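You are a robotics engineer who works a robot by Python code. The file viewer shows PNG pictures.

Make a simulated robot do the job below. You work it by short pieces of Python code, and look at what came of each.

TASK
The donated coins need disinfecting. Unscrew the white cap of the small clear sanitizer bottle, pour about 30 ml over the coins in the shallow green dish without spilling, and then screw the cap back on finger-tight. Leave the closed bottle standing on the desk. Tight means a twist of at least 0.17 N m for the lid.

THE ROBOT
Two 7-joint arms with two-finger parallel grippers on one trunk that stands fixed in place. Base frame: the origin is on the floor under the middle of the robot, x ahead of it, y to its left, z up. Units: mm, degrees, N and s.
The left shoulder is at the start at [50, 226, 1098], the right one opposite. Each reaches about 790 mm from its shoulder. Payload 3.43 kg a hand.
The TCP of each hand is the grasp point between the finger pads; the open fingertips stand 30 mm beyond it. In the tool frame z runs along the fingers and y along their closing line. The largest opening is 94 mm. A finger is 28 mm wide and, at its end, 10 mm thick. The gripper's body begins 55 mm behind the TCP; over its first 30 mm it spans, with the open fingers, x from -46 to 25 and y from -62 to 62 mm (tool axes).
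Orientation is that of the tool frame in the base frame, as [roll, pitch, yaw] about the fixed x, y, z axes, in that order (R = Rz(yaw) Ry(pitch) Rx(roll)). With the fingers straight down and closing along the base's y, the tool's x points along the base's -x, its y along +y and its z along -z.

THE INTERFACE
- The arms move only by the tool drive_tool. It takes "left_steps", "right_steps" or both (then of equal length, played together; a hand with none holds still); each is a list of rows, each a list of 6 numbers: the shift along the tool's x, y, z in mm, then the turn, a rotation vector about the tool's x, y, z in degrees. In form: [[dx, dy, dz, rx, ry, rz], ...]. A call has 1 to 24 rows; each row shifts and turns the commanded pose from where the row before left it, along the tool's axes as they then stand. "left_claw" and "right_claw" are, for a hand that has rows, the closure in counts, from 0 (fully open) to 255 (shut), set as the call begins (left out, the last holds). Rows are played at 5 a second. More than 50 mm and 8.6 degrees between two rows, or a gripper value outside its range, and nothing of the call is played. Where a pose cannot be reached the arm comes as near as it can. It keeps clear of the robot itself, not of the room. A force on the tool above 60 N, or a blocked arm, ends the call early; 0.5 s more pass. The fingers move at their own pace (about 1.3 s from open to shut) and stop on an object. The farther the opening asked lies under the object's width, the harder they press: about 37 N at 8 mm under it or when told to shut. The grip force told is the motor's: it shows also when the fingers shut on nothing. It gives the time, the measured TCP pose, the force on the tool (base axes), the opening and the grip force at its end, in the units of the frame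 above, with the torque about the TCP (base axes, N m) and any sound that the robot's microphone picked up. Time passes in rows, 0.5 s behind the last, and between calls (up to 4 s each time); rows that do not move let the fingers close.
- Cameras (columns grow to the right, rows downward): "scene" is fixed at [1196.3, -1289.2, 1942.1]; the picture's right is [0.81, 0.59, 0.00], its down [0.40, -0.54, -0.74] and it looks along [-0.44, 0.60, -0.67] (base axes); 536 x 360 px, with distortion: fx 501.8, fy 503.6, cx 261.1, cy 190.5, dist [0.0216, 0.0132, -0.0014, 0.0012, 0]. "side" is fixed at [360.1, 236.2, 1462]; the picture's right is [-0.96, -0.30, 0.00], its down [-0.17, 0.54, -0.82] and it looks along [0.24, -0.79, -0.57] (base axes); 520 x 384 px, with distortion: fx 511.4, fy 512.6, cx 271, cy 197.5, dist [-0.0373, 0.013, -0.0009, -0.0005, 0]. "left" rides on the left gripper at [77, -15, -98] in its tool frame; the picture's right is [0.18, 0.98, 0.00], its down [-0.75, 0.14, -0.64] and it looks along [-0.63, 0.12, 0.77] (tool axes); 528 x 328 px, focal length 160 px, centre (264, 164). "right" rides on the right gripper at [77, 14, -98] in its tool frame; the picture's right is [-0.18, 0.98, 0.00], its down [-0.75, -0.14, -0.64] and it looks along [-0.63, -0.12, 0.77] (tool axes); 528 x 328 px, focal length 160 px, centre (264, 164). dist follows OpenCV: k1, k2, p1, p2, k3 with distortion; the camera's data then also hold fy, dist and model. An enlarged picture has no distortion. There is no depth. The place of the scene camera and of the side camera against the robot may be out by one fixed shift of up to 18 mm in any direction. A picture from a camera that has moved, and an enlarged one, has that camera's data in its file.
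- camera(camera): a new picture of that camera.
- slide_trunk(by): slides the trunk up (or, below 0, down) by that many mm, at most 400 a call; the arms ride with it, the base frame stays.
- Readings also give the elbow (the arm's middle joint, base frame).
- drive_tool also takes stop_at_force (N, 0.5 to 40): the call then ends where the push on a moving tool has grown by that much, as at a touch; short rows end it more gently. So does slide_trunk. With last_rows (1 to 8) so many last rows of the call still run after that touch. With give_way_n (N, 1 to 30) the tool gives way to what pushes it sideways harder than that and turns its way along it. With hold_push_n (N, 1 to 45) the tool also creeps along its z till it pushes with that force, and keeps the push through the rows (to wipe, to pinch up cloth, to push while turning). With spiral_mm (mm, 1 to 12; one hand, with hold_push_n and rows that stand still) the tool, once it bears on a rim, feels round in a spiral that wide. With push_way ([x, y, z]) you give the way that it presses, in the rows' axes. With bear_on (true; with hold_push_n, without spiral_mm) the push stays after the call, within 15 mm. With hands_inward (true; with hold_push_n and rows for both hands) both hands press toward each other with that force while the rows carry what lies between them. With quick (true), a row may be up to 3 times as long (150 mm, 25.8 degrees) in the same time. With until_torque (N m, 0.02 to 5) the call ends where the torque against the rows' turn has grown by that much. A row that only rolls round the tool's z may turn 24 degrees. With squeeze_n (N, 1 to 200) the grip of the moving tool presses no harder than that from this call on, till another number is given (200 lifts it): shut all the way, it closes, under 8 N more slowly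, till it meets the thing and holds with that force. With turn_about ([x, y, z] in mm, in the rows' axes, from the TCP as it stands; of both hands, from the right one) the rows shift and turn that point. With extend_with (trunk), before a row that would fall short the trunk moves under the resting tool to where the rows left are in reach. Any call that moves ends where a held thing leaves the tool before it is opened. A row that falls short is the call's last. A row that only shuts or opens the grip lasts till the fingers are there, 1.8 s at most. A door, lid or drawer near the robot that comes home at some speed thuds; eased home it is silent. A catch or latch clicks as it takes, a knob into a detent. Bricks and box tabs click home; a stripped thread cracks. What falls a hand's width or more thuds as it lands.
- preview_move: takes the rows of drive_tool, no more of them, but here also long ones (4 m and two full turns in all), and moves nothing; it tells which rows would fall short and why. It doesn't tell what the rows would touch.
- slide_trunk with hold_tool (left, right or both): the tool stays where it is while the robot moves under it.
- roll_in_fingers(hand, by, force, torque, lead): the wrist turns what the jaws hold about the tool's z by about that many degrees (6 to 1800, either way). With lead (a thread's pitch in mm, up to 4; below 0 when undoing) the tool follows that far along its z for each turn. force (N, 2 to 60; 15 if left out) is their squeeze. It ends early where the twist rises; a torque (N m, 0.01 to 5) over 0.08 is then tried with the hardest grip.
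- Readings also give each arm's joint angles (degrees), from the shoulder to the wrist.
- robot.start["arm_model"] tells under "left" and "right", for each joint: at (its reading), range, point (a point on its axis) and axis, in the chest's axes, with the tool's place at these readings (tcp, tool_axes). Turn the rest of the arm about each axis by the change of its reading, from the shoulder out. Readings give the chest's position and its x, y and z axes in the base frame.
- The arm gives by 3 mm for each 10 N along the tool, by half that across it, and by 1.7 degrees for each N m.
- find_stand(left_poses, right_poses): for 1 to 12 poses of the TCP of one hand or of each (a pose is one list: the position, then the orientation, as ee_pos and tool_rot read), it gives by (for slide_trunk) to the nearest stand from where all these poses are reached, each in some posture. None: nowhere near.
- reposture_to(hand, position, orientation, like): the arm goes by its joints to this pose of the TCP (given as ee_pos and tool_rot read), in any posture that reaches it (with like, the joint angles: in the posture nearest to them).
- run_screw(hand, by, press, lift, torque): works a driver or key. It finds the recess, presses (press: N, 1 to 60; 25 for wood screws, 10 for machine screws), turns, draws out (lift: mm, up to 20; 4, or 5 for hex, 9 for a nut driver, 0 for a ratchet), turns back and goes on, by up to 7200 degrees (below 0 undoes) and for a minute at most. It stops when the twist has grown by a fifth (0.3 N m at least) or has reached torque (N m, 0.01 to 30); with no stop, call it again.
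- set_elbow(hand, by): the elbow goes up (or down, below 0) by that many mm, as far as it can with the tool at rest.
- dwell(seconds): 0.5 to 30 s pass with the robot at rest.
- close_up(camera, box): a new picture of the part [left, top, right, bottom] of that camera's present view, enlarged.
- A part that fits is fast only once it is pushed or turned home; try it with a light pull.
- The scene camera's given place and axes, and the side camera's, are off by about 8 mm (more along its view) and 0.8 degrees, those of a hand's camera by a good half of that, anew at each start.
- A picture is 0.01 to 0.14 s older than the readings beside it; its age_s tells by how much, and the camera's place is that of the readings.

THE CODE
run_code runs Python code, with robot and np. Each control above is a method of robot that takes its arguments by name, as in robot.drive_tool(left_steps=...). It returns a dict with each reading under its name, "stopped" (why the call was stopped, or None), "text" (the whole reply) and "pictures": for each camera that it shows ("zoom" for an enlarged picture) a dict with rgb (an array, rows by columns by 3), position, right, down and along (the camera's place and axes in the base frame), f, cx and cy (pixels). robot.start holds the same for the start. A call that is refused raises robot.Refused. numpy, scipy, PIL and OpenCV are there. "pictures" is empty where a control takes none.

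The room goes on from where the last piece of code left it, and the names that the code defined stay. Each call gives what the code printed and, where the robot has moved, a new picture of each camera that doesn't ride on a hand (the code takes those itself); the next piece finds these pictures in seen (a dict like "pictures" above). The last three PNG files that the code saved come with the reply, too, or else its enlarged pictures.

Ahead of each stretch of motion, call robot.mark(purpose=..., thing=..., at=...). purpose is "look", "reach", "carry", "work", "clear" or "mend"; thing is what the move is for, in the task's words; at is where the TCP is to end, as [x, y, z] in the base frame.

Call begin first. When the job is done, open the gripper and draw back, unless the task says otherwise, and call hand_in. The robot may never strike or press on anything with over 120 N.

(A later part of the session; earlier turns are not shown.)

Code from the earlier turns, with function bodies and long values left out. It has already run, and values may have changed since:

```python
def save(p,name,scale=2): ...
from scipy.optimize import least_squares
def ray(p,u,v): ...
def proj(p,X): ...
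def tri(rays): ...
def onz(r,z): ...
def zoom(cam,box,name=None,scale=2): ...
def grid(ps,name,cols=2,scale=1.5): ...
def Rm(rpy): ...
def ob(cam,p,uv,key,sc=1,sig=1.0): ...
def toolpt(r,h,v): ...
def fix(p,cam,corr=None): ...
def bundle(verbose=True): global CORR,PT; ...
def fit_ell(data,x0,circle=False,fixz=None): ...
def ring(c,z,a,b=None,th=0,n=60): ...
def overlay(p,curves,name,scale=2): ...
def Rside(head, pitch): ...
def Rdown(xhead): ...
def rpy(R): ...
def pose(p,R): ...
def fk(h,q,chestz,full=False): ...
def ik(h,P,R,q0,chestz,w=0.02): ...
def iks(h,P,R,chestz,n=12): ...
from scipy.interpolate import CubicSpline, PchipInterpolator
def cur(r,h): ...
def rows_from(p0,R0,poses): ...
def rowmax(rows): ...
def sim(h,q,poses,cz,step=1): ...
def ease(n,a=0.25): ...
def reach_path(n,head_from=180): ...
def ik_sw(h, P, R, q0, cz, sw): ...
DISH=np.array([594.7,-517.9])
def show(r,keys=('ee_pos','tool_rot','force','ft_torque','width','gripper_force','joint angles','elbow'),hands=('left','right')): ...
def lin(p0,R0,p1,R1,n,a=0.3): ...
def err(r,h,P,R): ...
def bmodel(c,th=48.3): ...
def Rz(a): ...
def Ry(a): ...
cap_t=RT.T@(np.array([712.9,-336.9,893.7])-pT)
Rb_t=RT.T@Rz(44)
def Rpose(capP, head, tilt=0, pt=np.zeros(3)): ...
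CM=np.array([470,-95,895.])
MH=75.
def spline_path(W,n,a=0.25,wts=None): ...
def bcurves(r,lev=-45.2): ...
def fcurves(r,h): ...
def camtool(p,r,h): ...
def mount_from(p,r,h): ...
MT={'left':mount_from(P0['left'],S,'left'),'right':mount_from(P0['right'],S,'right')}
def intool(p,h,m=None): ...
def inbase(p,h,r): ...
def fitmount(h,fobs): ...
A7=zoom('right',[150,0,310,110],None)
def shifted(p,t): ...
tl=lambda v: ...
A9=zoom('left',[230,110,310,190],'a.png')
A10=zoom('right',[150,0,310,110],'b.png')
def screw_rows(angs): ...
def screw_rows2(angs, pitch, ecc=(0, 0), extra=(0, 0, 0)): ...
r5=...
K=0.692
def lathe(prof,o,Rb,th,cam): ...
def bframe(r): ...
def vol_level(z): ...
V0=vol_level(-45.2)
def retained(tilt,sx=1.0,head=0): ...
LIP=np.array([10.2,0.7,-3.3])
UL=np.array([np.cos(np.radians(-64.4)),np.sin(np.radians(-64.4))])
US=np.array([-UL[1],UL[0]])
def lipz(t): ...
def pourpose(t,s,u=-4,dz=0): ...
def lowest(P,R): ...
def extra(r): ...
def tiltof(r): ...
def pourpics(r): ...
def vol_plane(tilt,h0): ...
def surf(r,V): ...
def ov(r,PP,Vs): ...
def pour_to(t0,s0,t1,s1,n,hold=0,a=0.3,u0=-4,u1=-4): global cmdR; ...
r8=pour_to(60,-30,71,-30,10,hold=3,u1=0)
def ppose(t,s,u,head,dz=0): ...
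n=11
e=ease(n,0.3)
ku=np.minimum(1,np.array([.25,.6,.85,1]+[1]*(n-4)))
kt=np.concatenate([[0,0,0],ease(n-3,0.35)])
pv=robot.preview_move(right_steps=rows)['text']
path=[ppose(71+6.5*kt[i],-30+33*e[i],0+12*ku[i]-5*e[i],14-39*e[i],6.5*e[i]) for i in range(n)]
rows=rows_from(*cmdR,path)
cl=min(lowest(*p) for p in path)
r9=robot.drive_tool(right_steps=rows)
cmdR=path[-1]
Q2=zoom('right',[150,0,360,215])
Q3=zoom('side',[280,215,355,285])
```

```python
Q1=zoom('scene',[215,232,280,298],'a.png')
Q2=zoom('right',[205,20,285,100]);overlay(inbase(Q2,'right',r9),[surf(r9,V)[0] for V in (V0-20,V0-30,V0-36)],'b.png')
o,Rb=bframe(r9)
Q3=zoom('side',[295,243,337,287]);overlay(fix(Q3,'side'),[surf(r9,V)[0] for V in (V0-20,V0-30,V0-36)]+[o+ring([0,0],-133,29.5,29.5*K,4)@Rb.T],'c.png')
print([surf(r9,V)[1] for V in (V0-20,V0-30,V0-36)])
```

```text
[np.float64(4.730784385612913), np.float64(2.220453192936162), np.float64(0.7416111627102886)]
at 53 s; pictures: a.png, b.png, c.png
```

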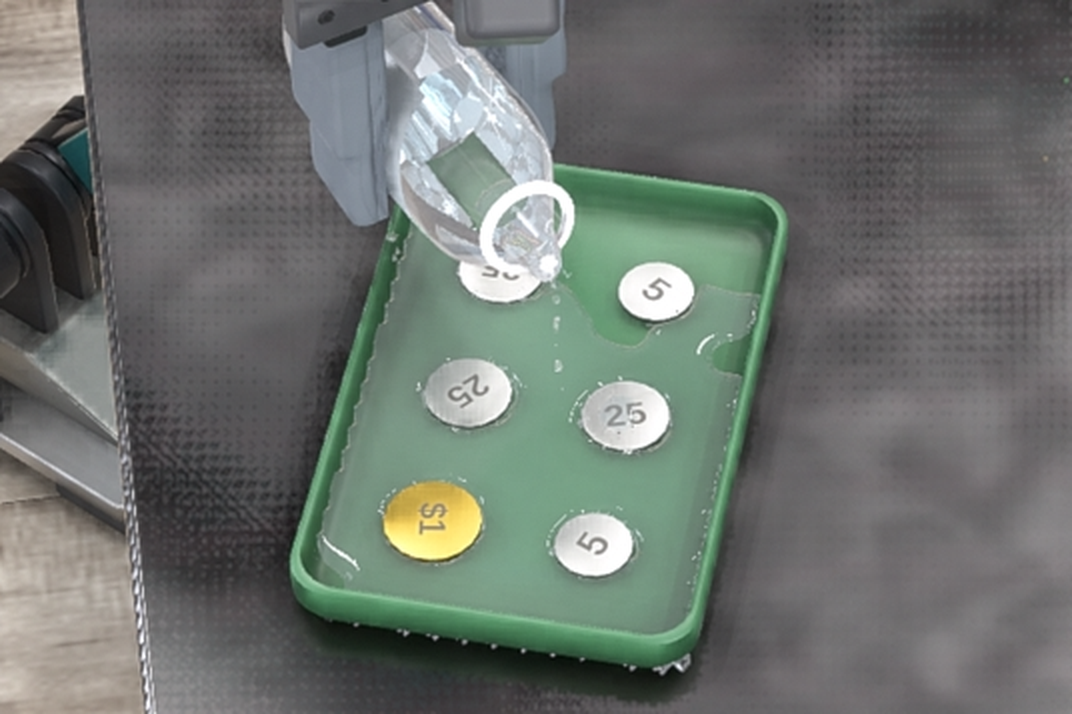

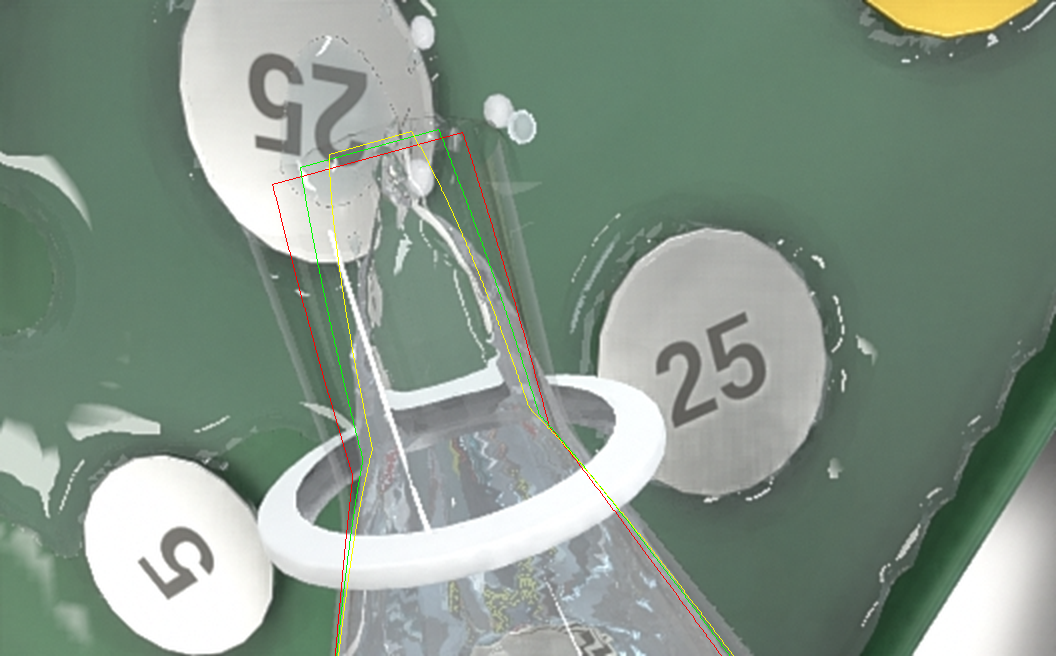

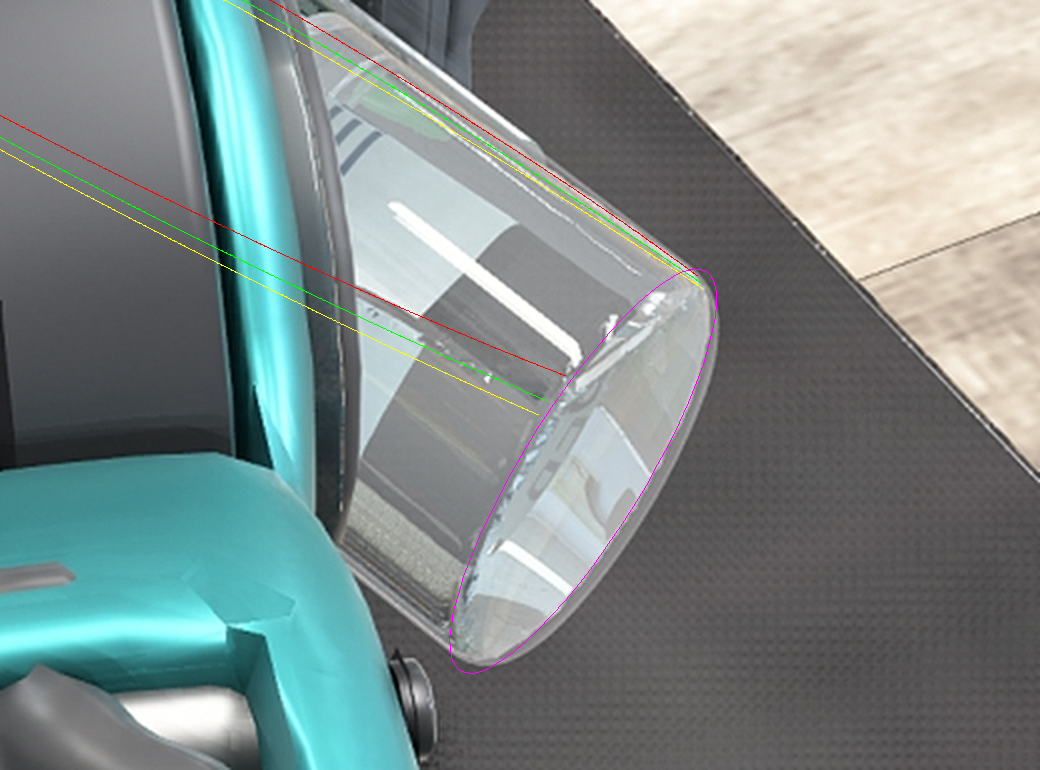

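```python
n=17;e=ease(n,0.2)
def lipz2(t): return lipz(max(t,8.4))
path=[]
for k in e:
    t=77.5*(1-k)
    path.append(Rpose([*(DISH+UL*(3-18*k)+US*(7+3*k)),lipz2(t)+6.5+19*min(1,1.6*k)],-25+52*k,t,LIP))
rows=rows_from(*cmdR,path);cl=[round(lowest(*p)) for p in path];print(rowmax(rows),cl)
pv=robot.preview_move(right_steps=rows)['text'];print(pv)
if min(cl)>=8 and 'every row is in reach' in pv:
    robot.mark(purpose='work',thing='small clear sanitizer bottle',at=[float(v) for v in path[-1][0]])
    r10=robot.drive_tool(right_steps=rows);cmdR=path[-1]
    show(r10,keys=('ee_pos','force','joint angles'),hands=['right']);extra(r10);print(tiltof(r10))
    o,Rb=bframe(r10)
    lv=[o+ring([0,0],z,28.4,28.4*K,4)@Rb.T for z in (-57,-62.5,-68)]+[o+ring([0,0],-20,14)@Rb.T]
    Q2=zoom('right',[195,60,320,190]);overlay(inbase(Q2,'right',r10),lv,'b.png')
    Q1=zoom('scene',[210,215,290,300],'a.png')
```

```text
(np.float64(7.4), np.float64(6.8)) [11, 13, 16, 21, 25, 28, 18, 19, 21, 23, 24, 24, 23, 23, 24, 24, 25]
every row is in reach
t 61.3 stopped None chest [0.1, -0.2, 977.6]
  right {'ee_pos': [576.7, -514.2, 856.6], 'force': [-0.1, -0.8, -2.2], 'joint angles': [51.1, 75.6, -56.0, 65.7, -13.4, 38.7, -89.0]}
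['clock: 61.3', "right joints allow a turn about the tool's z of: [270.0, -100.0]"]
(0.14, array([ 597.4, -501.9,  927. ]))
at 61 s; pictures: scene, side, b.png, a.png
```

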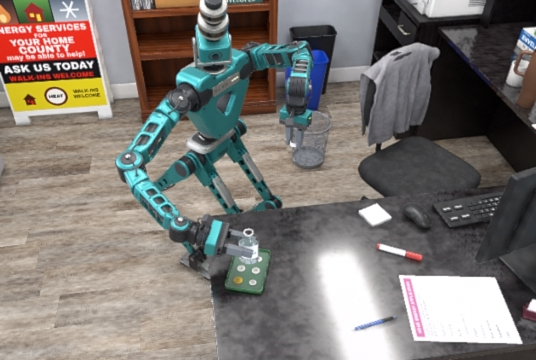

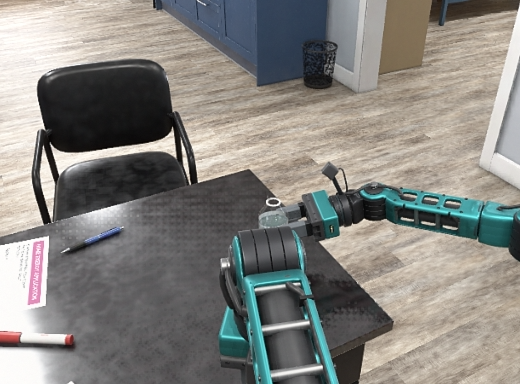

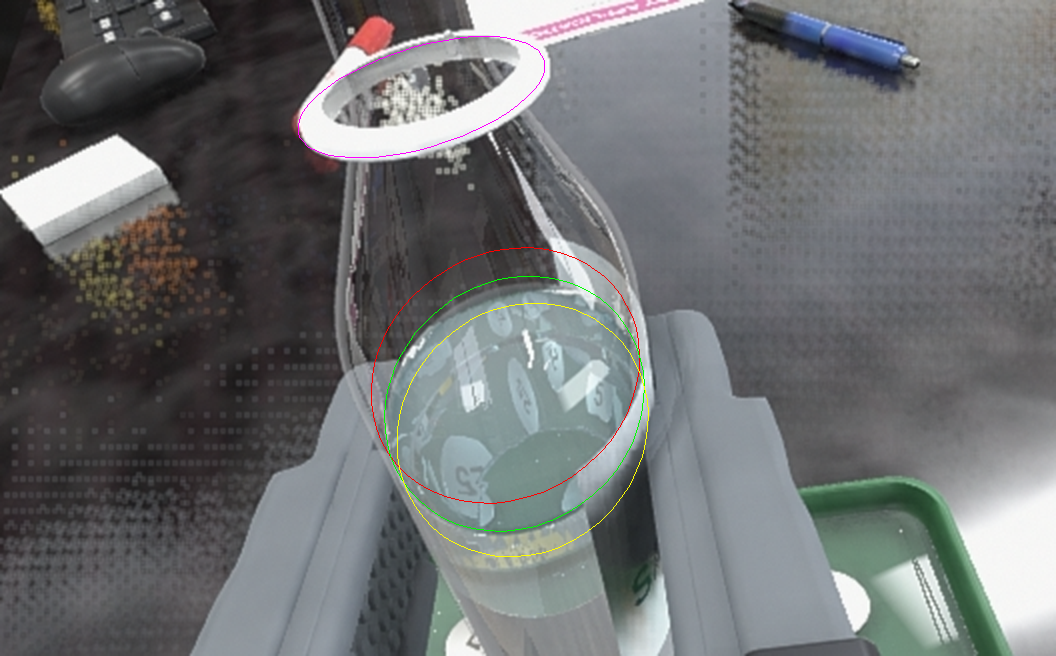

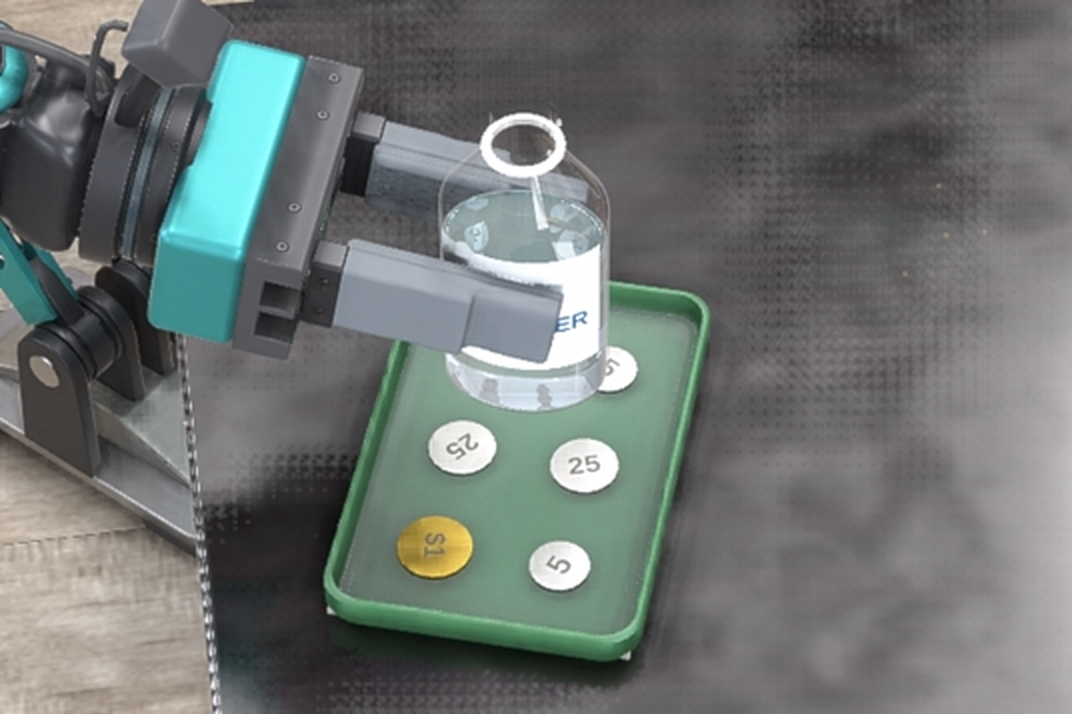

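```python
Q2=zoom('right',[215,95,310,185]);overlay(inbase(Q2,'right',r10),lv,'b.png')
Q1=zoom('scene',[215,255,280,300],'a.png')
Q3=zoom('scene',[232,222,268,262]);overlay(fix(Q3,'scene'),lv,'c.png')
print([round(V0-vol_level(z),1) for z in (-62.5,-63,-64,-65)])
```

```text
[np.float64(30.0), np.float64(30.8), np.float64(32.6), np.float64(34.3)]
at 61 s; pictures: b.png, a.png, c.png
```

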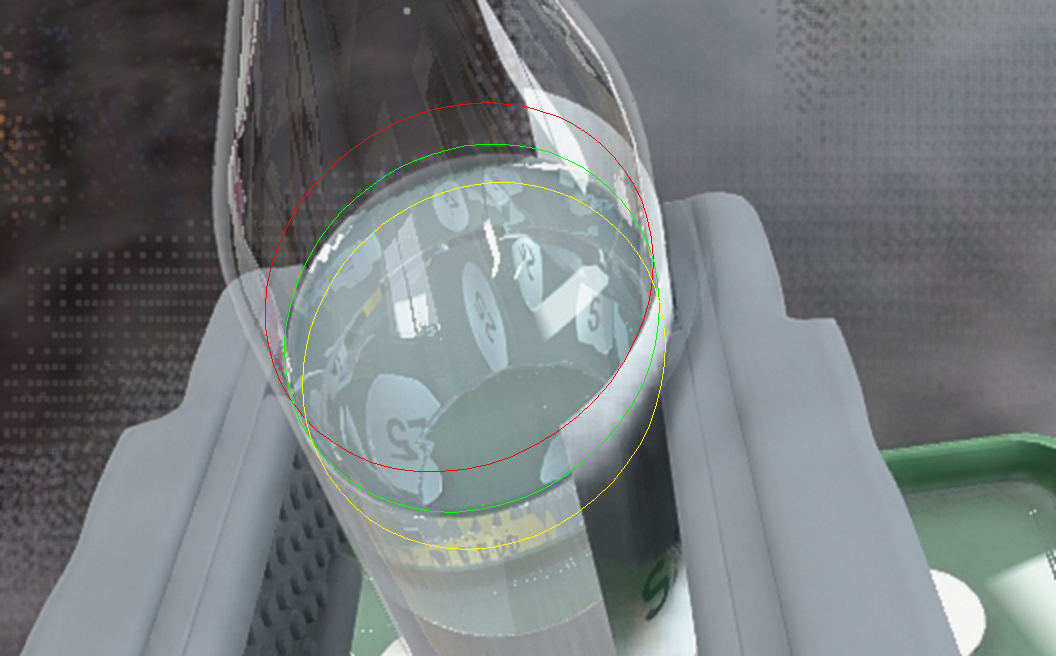

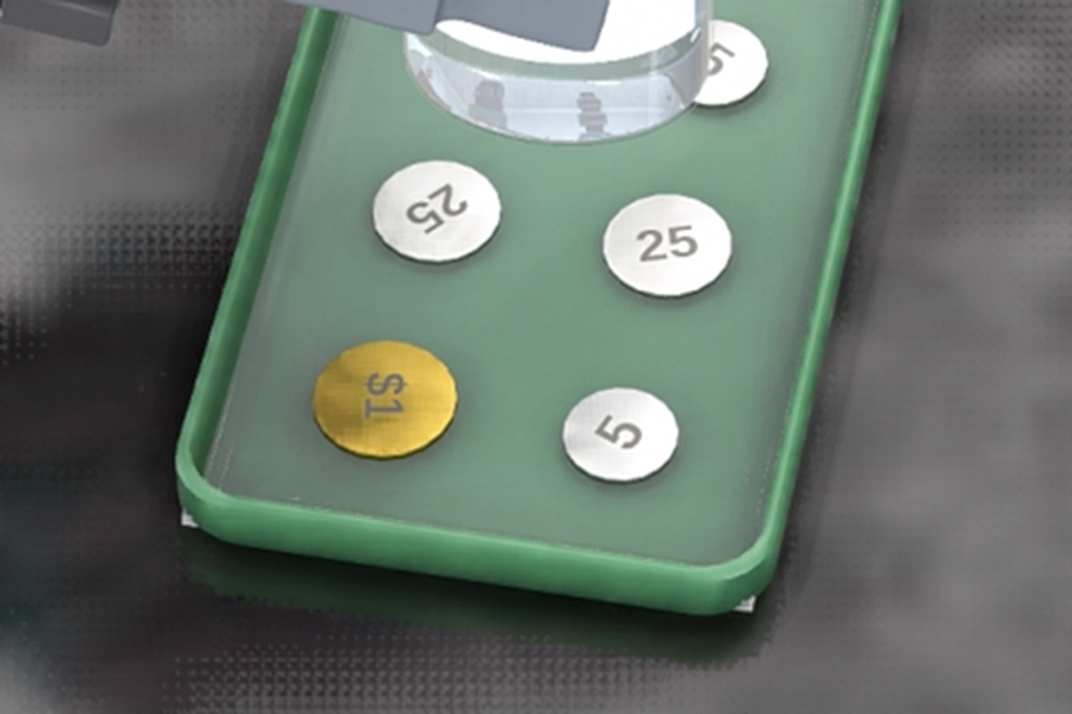

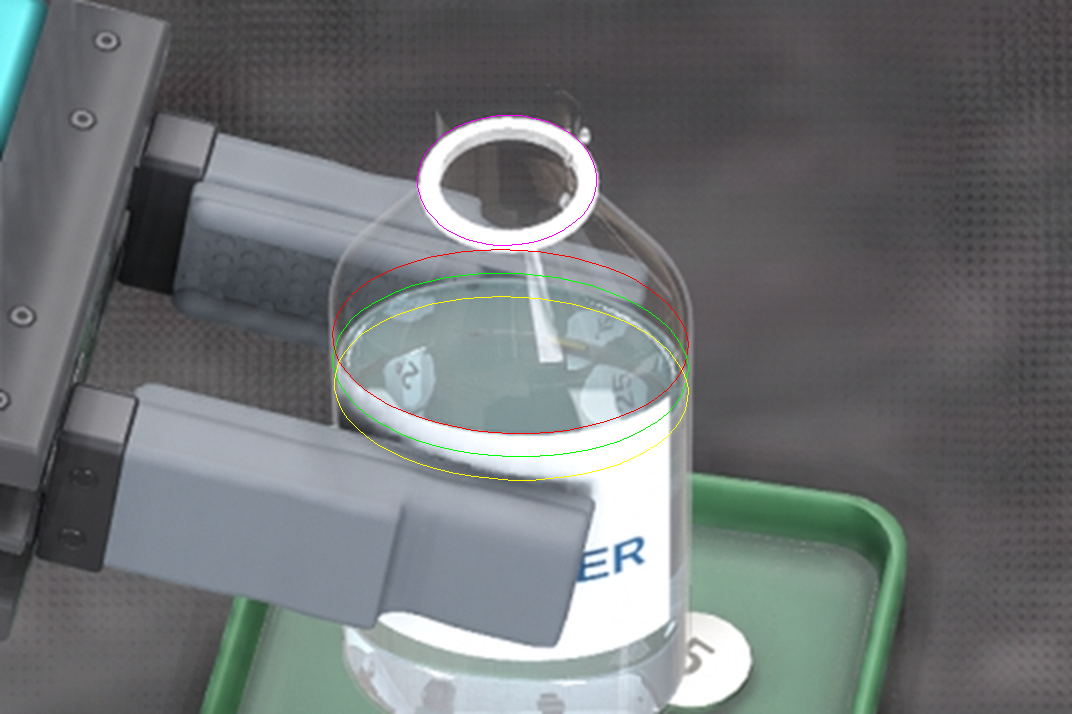

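```python
c1=cmdR[0]+cmdR[1]@cap_t
W=spline_path([[*c1,27],[565,-420,936,36],[520,-290,931,54],[486,-160,900,70],[*CM,MH]],19,0.25,[90,140,140,70])
path=[Rpose(w[:3],w[3]) for w in W]
rows=rows_from(*cmdR,path);print(rowmax(rows),[round(lowest(*p)) for p in path])
pv=robot.preview_move(right_steps=rows)['text'];print(pv)
if 'every row is in reach' in pv:
    robot.mark(purpose='carry',thing='small clear sanitizer bottle',at=[float(v) for v in path[-1][0]])
    r11=robot.drive_tool(right_steps=rows);cmdR=path[-1]
    show(r11,keys=('ee_pos','tool_rot','force','width','joint angles'));extra(r11)
    N5b=zoom('left',[245,90,295,140],'a.png');N4b=zoom('scene',[275,140,313,178],'b.png');N2b=zoom('right',[150,0,310,110],'c.png')
```

```text
(np.float64(30.3), np.float64(4.1)) [25, 26, 27, 28, 29, 42, 41, 40, 39, 37, 32, 23, 15, 8, 5, 3, 2, 1, 1]
every row is in reach
t 65.5 stopped None chest [-0.0, 0.4, 980.9]
  left {'ee_pos': [471.9, -98.9, 951.1], 'tool_rot': [-179.9, -0.2, -80.6], 'force': [0.5, -0.1, 0.1], 'width': 26.3, 'joint angles': [114.0, -10.2, -95.7, 52.2, 114.7, -96.6, 161.9]}
  right {'ee_pos': [466.7, -109.2, 823.1], 'tool_rot': [-179.3, -80.3, 73.6], 'force': [0.0, 1.1, -3.3], 'width': 40.5, 'joint angles': [53.2, 59.4, -67.3, 106.0, -31.4, 31.0, -82.3]}
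['clock: 65.5', "right joints allow a turn about the tool's z of: [320.0, -110.0]"]
at 66 s; pictures: scene, side, a.png, b.png, c.png
```

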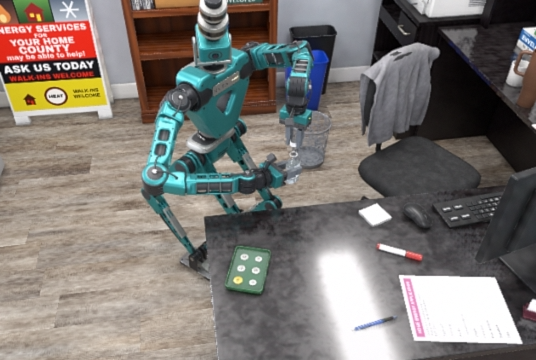

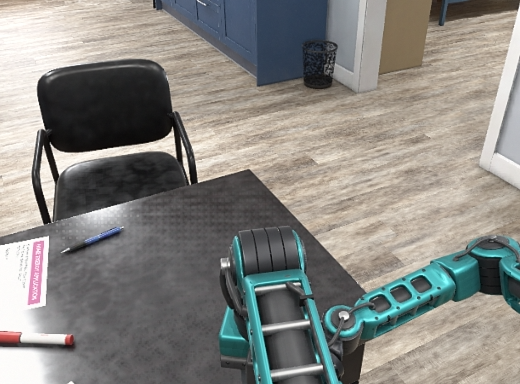

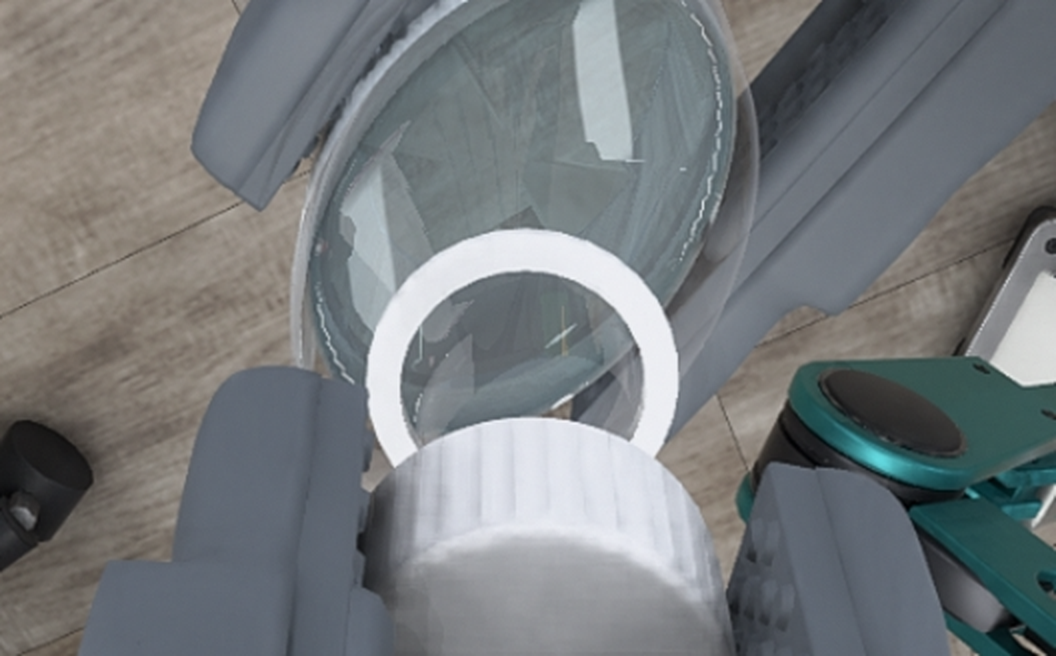

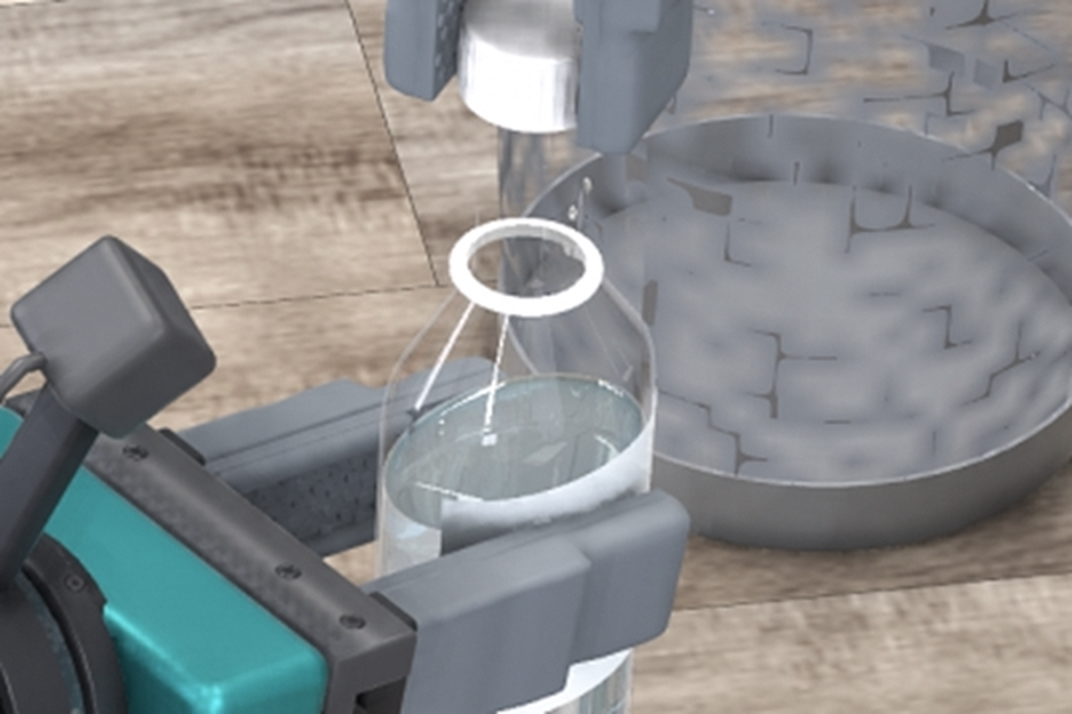

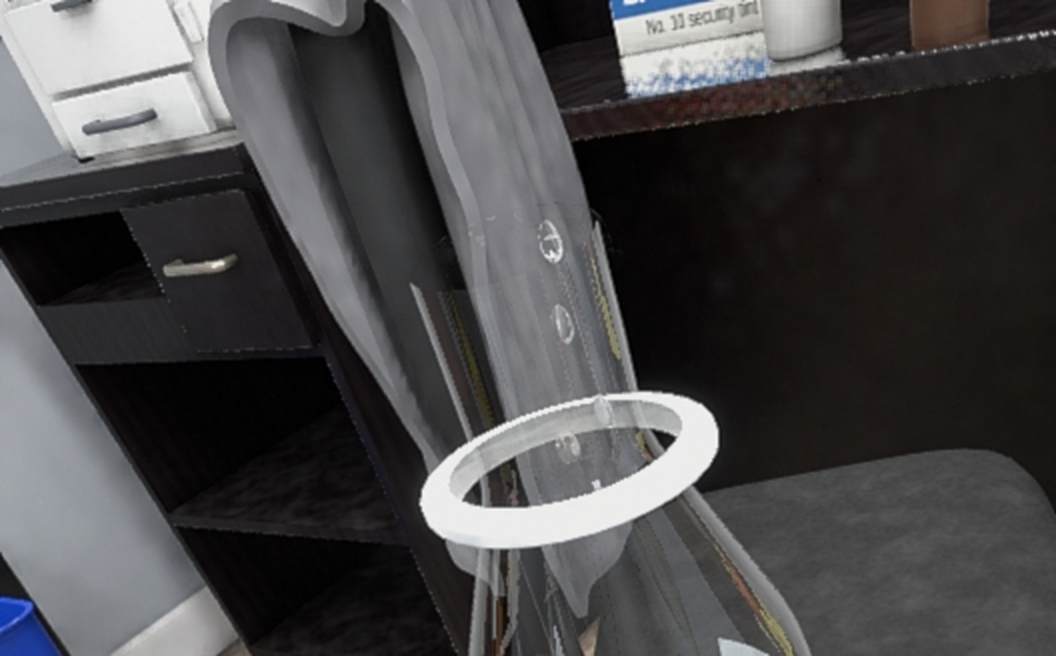

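```python
pl11,Rl11=cur(r11,'left')
robot.mark(purpose='carry',thing='white cap',at=[float(v) for v in pl11+Rl11@[-1.6,0.3,36]])
dz=[4,5,5,5,5,4,3,2,1.2,1,1,1,1,1]
lat=[0.35,0.35,0.3]+[0]*11
r12=robot.drive_tool(left_steps=[[-1.6*k,0.3*k,v,0,0,0] for v,k in zip(dz,lat)],stop_at_force=3)
show(r12,keys=('ee_pos','tool_rot','force','ft_torque','width'));extra(r12)
zoom('left',[230,110,310,190],'a.png');zoom('right',[150,0,310,110],'b.png');
```

```text
t 67.6 stopped stopped in row 8 (left hand): the force on the tool changed by as much as was asked; the commanded pose now lies on the row's line, as far along as the tool got chest [-0.0, 0.4, 980.9]
  left {'ee_pos': [469.8, -96.4, 925.3], 'tool_rot': [-179.9, -0.2, -80.6], 'force': [-0.8, -0.5, 1.0], 'ft_torque': [0.02, 0.0, -0.02], 'width': 26.3}
  right {'ee_pos': [466.2, -109.1, 820.9], 'tool_rot': [-179.5, -80.3, 73.9], 'force': [-0.2, 0.2, -4.0], 'ft_torque': [-0.04, -0.02, 0.01], 'width': 40.5}
['clock: 67.6', "left joints allow a turn about the tool's z of: [330.0, -10.0]", "stopped in row 8 (left hand): the force on the tool changed by as much as was asked; the commanded pose now lies on the row's line, as far along as the tool got"]
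at 68 s; pictures: scene, side, a.png, b.png
```

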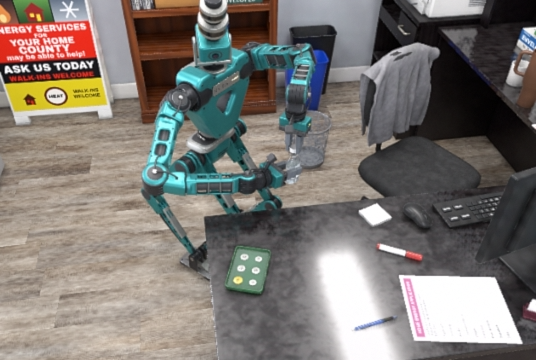

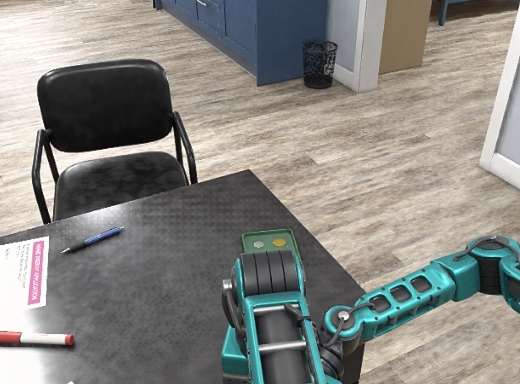

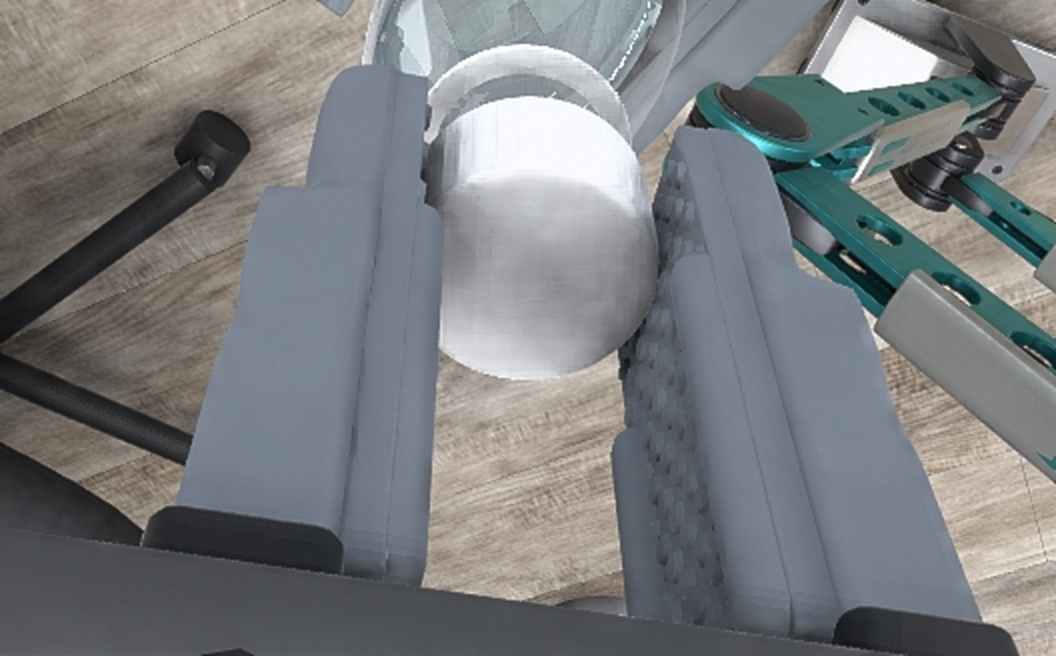

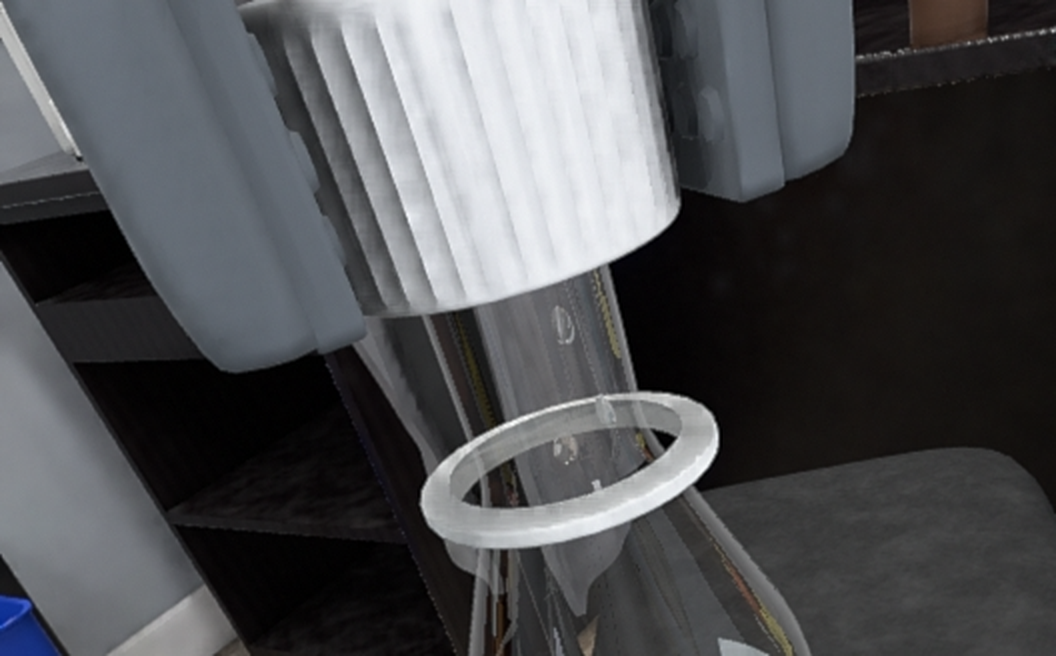

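```python
import os,glob
fs=sorted(glob.glob('*_zoom.png'));print(fs[-60:]);print([f for f in os.listdir('.') if not f.endswith('.png')][:20])
Lc=zoom('left',[245,110,295,142],'a.png');Rc=zoom('right',[185,0,285,100],'b.png');Sc=zoom('scene',[283,140,305,162],'c.png')
```

```text
[]
['now.json', '.link', '.new', '.mark', '.shown', 'printed.txt', 'pics']
at 68 s; pictures: a.png, b.png, c.png
```

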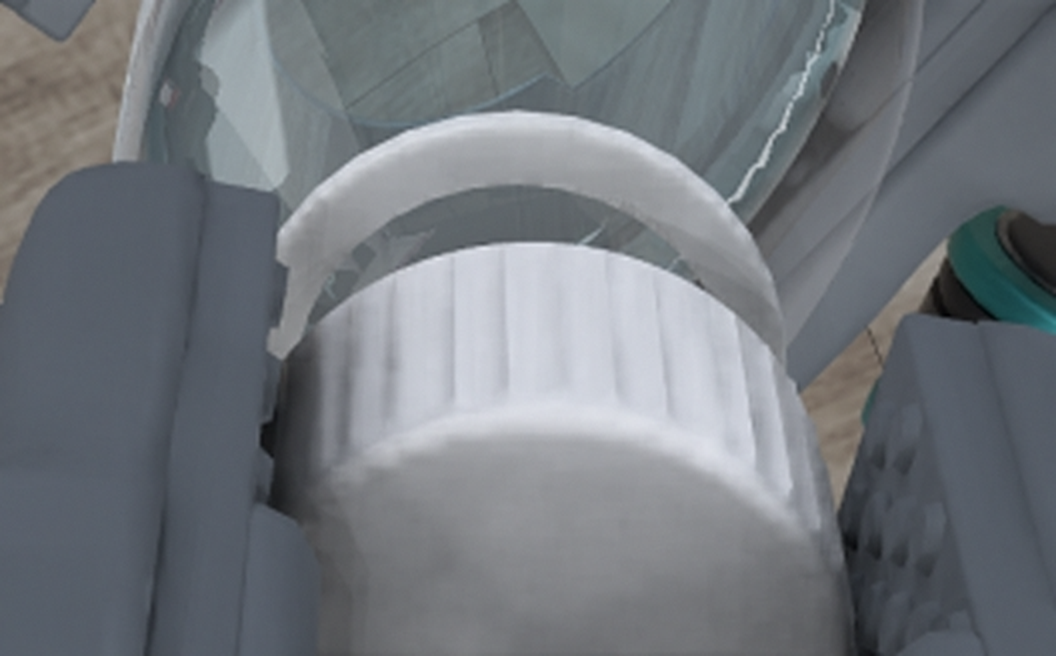

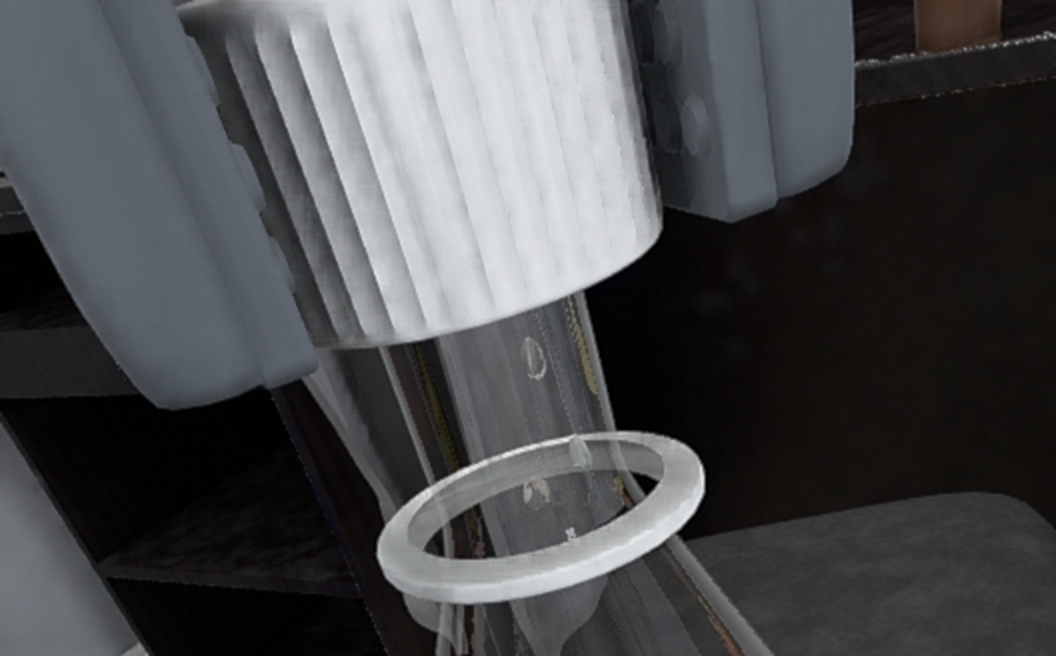

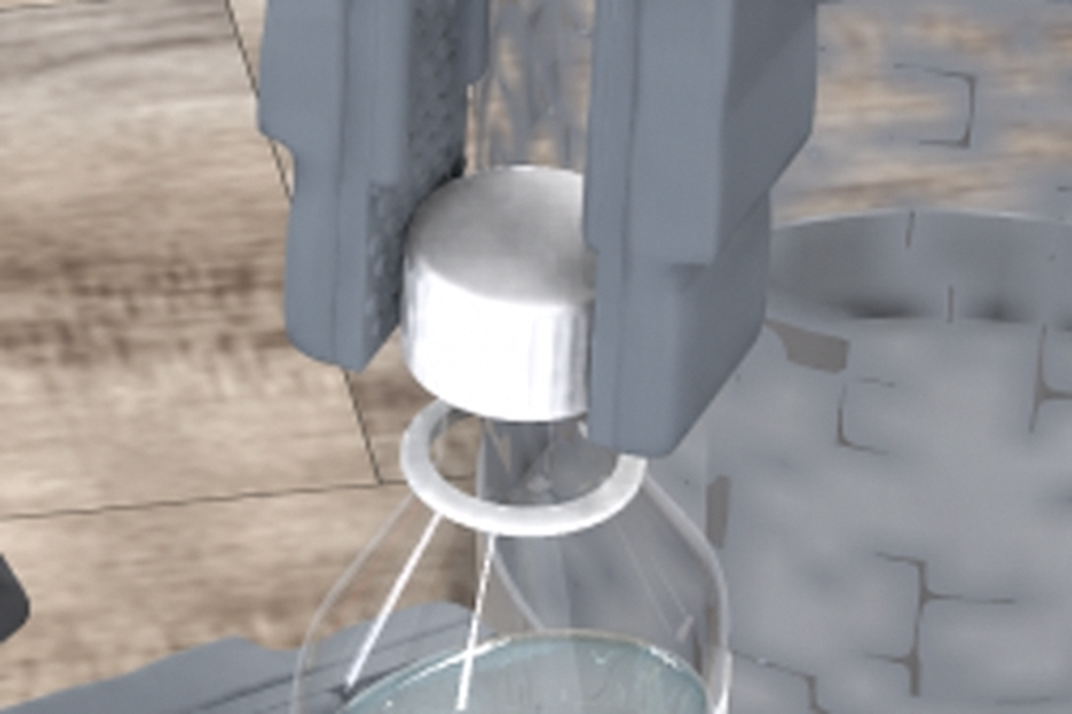

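```python
Rcam=inbase(A10,'right',r5);Lcam=inbase(A9,'left',r5)
pl5,Rl5=cur(r5,'left');zt=pl5[2]-30
f0=[(757,335),(795,322),(421,470),(300,501)];f1=[(742,201),(783,187),(364,338),(236,373)]
for v in [(14,14,30),(14,-14,30),(-14,14,30),(-14,-14,30)]: print(v,proj(Rcam,toolpt(r5,'left',v))*2)
def near_on_ray(p,uv,X):
    o,d=ray(p,uv[0]/2,uv[1]/2);return o+d*((X-o)@d)
guess=[toolpt(r5,'left',v) for v in [(14,-14,30),(14,-18,30),(14,14,30),(14,24,30)]]
X0=[near_on_ray(Rcam,uv,g) for uv,g in zip(f0,guess)];print([ (Rl5.T@(x-pl5)).round(1) for x in X0])
col0=[(432,125),(450,97),(470,81),(500,69),(535,66),(570,71),(600,85),(622,106),(635,127)]
col1=[(430,92),(447,69),(470,54),(495,46),(522,44),(552,48),(580,59),(603,77),(620,100)]
At=intool(A9,'left')
def circ(pts,z,rad):
    X=np.array([onz(ray(At,u/2,v/2),z)[:2] for u,v in pts])
    s=least_squares(lambda c:np.linalg.norm(X-c,axis=1)-rad,[0,0]);return s.x,s.fun.std()
zc5=16+20+4.0
c5=circ(col0,zc5,14.0);print('collar at r5',c5)
def res(D):
    r=[]
    for X,uv in zip(X0,f1): r+=list((proj(Rcam,X+Rl5@D)[0]*2-uv)/2.5)
    c=circ(col1,zc5-D[2],14.0)[0];r+=list((c-c5[0]+D[:2])/0.2)
    return np.array(r)
s=least_squares(res,[0,0,-10.]);print('left hand is displaced by (tool axes)',s.x,s.fun)
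s2=least_squares(lambda D:res(D)[:8],[0,0,-10.]);print('right cam only',s2.x)
print('collar now',circ(col1,zc5-s.x[2],14.0))
colc=[(432,125),(452,100),(475,85),(505,77),(535,76),(570,81),(600,96),(622,119),(636,142)]
print('collar closed',circ(colc,36,14.0))
low=[(432,140),(455,116),(480,102),(510,96),(535,96),(570,101),(600,116),(625,140),(640,162)]
print('cap lower edge',circ(low,31,13.9))
```

```text
(14, 14, 30) [[417.998 453.492]]
(14, -14, 30) [[750.574 320.059]]
(-14, 14, 30) [[346.484 367.737]]
(-14, -14, 30) [[618.238 264.133]]
[array([ 14.4, -14.2,  31. ]), array([ 14.2, -17.7,  31.2]), array([14.3, 14.3, 31. ]), array([14. , 23.2, 30. ])]
collar at r5 (array([-0.655,  0.556]), np.float64(0.16654548243378314))
left hand is displaced by (tool axes) [ 1.191  0.184 -8.675] [-0.23  -0.239  0.277  0.247  0.509  1.485 -3.202 -0.256 -0.02  -3.722]
right cam only [ 0.474 -0.122 -8.529]
collar now (array([-1.85 , -0.373]), np.float64(0.1223024241250986))
collar closed (array([-0.126, -0.117]), np.float64(0.15663589331163366))
cap lower edge (array([-0.068, -0.235]), np.float64(0.1181607995323303))
at 68 s; pictures: none, as the robot has not moved
```

```python
from scipy.ndimage import map_coordinates,gaussian_filter
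def refine(p,pts,rad=4):
    g=gaussian_filter(np.asarray(p['rgb'],float).mean(2),0.7)
    pts=np.array(pts,float)/2;t=np.arange(len(pts));f=CubicSpline(t,pts);out=[]
    for s in np.linspace(0,len(pts)-1,40):
        c=f(s);d=f(s,1);nrm=np.array([-d[1],d[0]])/np.linalg.norm(d)
        k=np.linspace(-rad,rad,16*rad+1);xy=c+k[:,None]*nrm
        v=map_coordinates(g,[xy[:,1]-.5,xy[:,0]-.5],order=3);gr=abs(np.gradient(v))
        out.append(xy[np.argmax(gr)])
    return np.array(out)
def circ2(p,pts,z,rad=None):
    X=np.array([onz(ray(p,u,v),z)[:2] for u,v in pts])
    s=least_squares(lambda c:np.linalg.norm(X-c[:2],axis=1)-(rad or c[2]),[0,0,14],loss='soft_l1',f_scale=0.05);return s.x,np.median(abs(s.fun)).round(3)
Lct=intool(Lc,'left');A9t=intool(A9,'left')
eColN=refine(Lc,[(290,217),(330,172),(400,133),(460,116),(522,110),(590,121),(660,153),(720,200),(762,260)])
eCapN=refine(Lc,[(312,325),(360,290),(420,262),(480,246),(535,242),(600,247),(670,271),(730,310),(770,348)])
eColC=refine(A9,[(434,120),(452,100),(475,85),(505,77),(535,76),(570,81),(600,96),(622,119),(633,136)],3)
print('cap',circ2(Lct,eCapN,31),circ2(Lct,eCapN,31,13.7))
for z in (35,36,37): print('closed collar',z,circ2(A9t,eColC,z),circ2(A9t,eColC,z,14))
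for z in (47,48,49,50): print('collar now',z,circ2(Lct,eColN,z),circ2(Lct,eColN,z,14))
# right camera, bottle frame
def inbottle(p):
    t,A=MT['right'];q=dict(p);q['position']=Rb_t.T@(t-cap_t);q['right'],q['down'],q['along']=(Rb_t.T@A).T;return q
Rcb=inbottle(Rc);A10b=inbottle(A10);A7b=inbottle(A7)
eLowN=refine(Rc,[(325,348),(370,348),(420,341),(480,327),(540,305),(600,277),(640,253),(657,237)])
eLowC=refine(A7,[(515,484),(545,478),(580,468),(620,453),(660,433),(690,411),(702,396)],3)
for z in (-14,-15,-16): print('closed low',z,circ2(A7b,eLowC,z),circ2(A7b,eLowC,z,13.7))
for z in (-2,-2.5,-3,-3.5,-4): print('low now',z,circ2(Rcb,eLowN,z),circ2(Rcb,eLowN,z,13.7))
```

```text
cap (array([-0.193, -0.104, 13.797]), np.float64(0.009)) (array([-0.086, -0.117, 14.   ]), np.float64(0.011))
closed collar 35 (array([ 0.659, -0.218, 13.572]), np.float64(0.036)) (array([ 0.174, -0.191, 14.   ]), np.float64(0.033))
closed collar 36 (array([ 0.128, -0.084, 13.67 ]), np.float64(0.036)) (array([-0.244, -0.063, 14.   ]), np.float64(0.023))
closed collar 37 (array([-0.402,  0.05 , 13.768]), np.float64(0.036)) (array([-0.663,  0.064, 14.   ]), np.float64(0.019))
collar now 47 (array([-1.088, -0.431, 13.825]), np.float64(0.013)) (array([-1.286, -0.403, 14.   ]), np.float64(0.02))
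collar now 48 (array([-1.587, -0.31 , 13.917]), np.float64(0.013)) (array([-1.682, -0.295, 14.   ]), np.float64(0.017))
collar now 49 (array([-2.087, -0.188, 14.008]), np.float64(0.013)) (array([-2.077, -0.189, 14.   ]), np.float64(0.014))
collar now 50 (array([-2.586, -0.066, 14.099]), np.float64(0.013)) (array([-2.472, -0.081, 14.   ]), np.float64(0.022))
closed low -14 (array([-4.827, -1.667, 12.841]), np.float64(0.032)) (array([-4.043, -1.144, 14.   ]), np.float64(0.081))
closed low -15 (array([-1.697, -1.097, 13.29 ]), np.float64(0.033)) (array([-1.337, -0.829, 14.   ]), np.float64(0.044))
closed low -16 (array([ 1.433, -0.528, 13.739]), np.float64(0.034)) (array([ 1.398, -0.553, 14.   ]), np.float64(0.035))
low now -2 (array([-7.216, -2.435, 12.803]), np.float64(0.067)) (array([-6.241, -2.228, 14.   ]), np.float64(0.074))
low now -2.5 (array([-4.584, -1.965, 13.191]), np.float64(0.068)) (array([-4.021, -1.853, 14.   ]), np.float64(0.063))
low now -3 (array([-1.952, -1.494, 13.579]), np.float64(0.07)) (array([-1.815, -1.46 , 14.   ]), np.float64(0.058))
low now -3.5 (array([ 0.68 , -1.024, 13.967]), np.float64(0.072)) (array([ 0.372, -1.133, 14.   ]), np.float64(0.09))
low now -4 (array([ 3.312, -0.553, 14.355]), np.float64(0.074)) (array([ 2.598, -0.899, 14.   ]), np.float64(0.118))
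at 68 s; pictures: none, as the robot has not moved
```

```python
pl12,Rl12=cur(r12,'left')
robot.mark(purpose='carry',thing='white cap',at=[float(v) for v in pl12+Rl12@[-1.9,-0.15,9.5]])
rows=[[-1.0,-0.08,-0.4,0,0,0],[-0.9,-0.07,0,0,0,0],[0,0,0.5,0,0,0]]+[[0,0,v,0,0,0] for v in (1,1.5,2,2,1.5,1,1,1,1)]
r13=robot.drive_tool(left_steps=rows,stop_at_force=3)
show(r13,keys=('ee_pos','tool_rot','force','ft_torque','width'));extra(r13)
Lc2=zoom('left',[245,110,295,142],'a.png');Rc2=zoom('right',[150,0,310,110],'b.png');
```

```text
t 70.8 stopped stopped in row 12 (left hand): the force on the tool changed by as much as was asked; the commanded pose now lies on the row's line, as far along as the tool got chest [-0.0, 0.4, 980.9]
  left {'ee_pos': [469.5, -94.6, 913.3], 'tool_rot': [-179.9, -0.2, -80.6], 'force': [-0.1, -0.2, 1.7], 'ft_torque': [-0.03, 0.02, -0.01], 'width': 26.3}
  right {'ee_pos': [466.4, -108.5, 819.4], 'tool_rot': [-179.1, -80.2, 73.6], 'force': [0.0, -1.0, -4.9], 'ft_torque': [-0.07, 0.03, 0.02], 'width': 40.5}
['clock: 70.8', "left joints allow a turn about the tool's z of: [330.0, -10.0]", "stopped in row 12 (left hand): the force on the tool changed by as much as was asked; the commanded pose now lies on the row's line, as far along as the tool got"]
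at 71 s; pictures: scene, side, a.png, b.png
```

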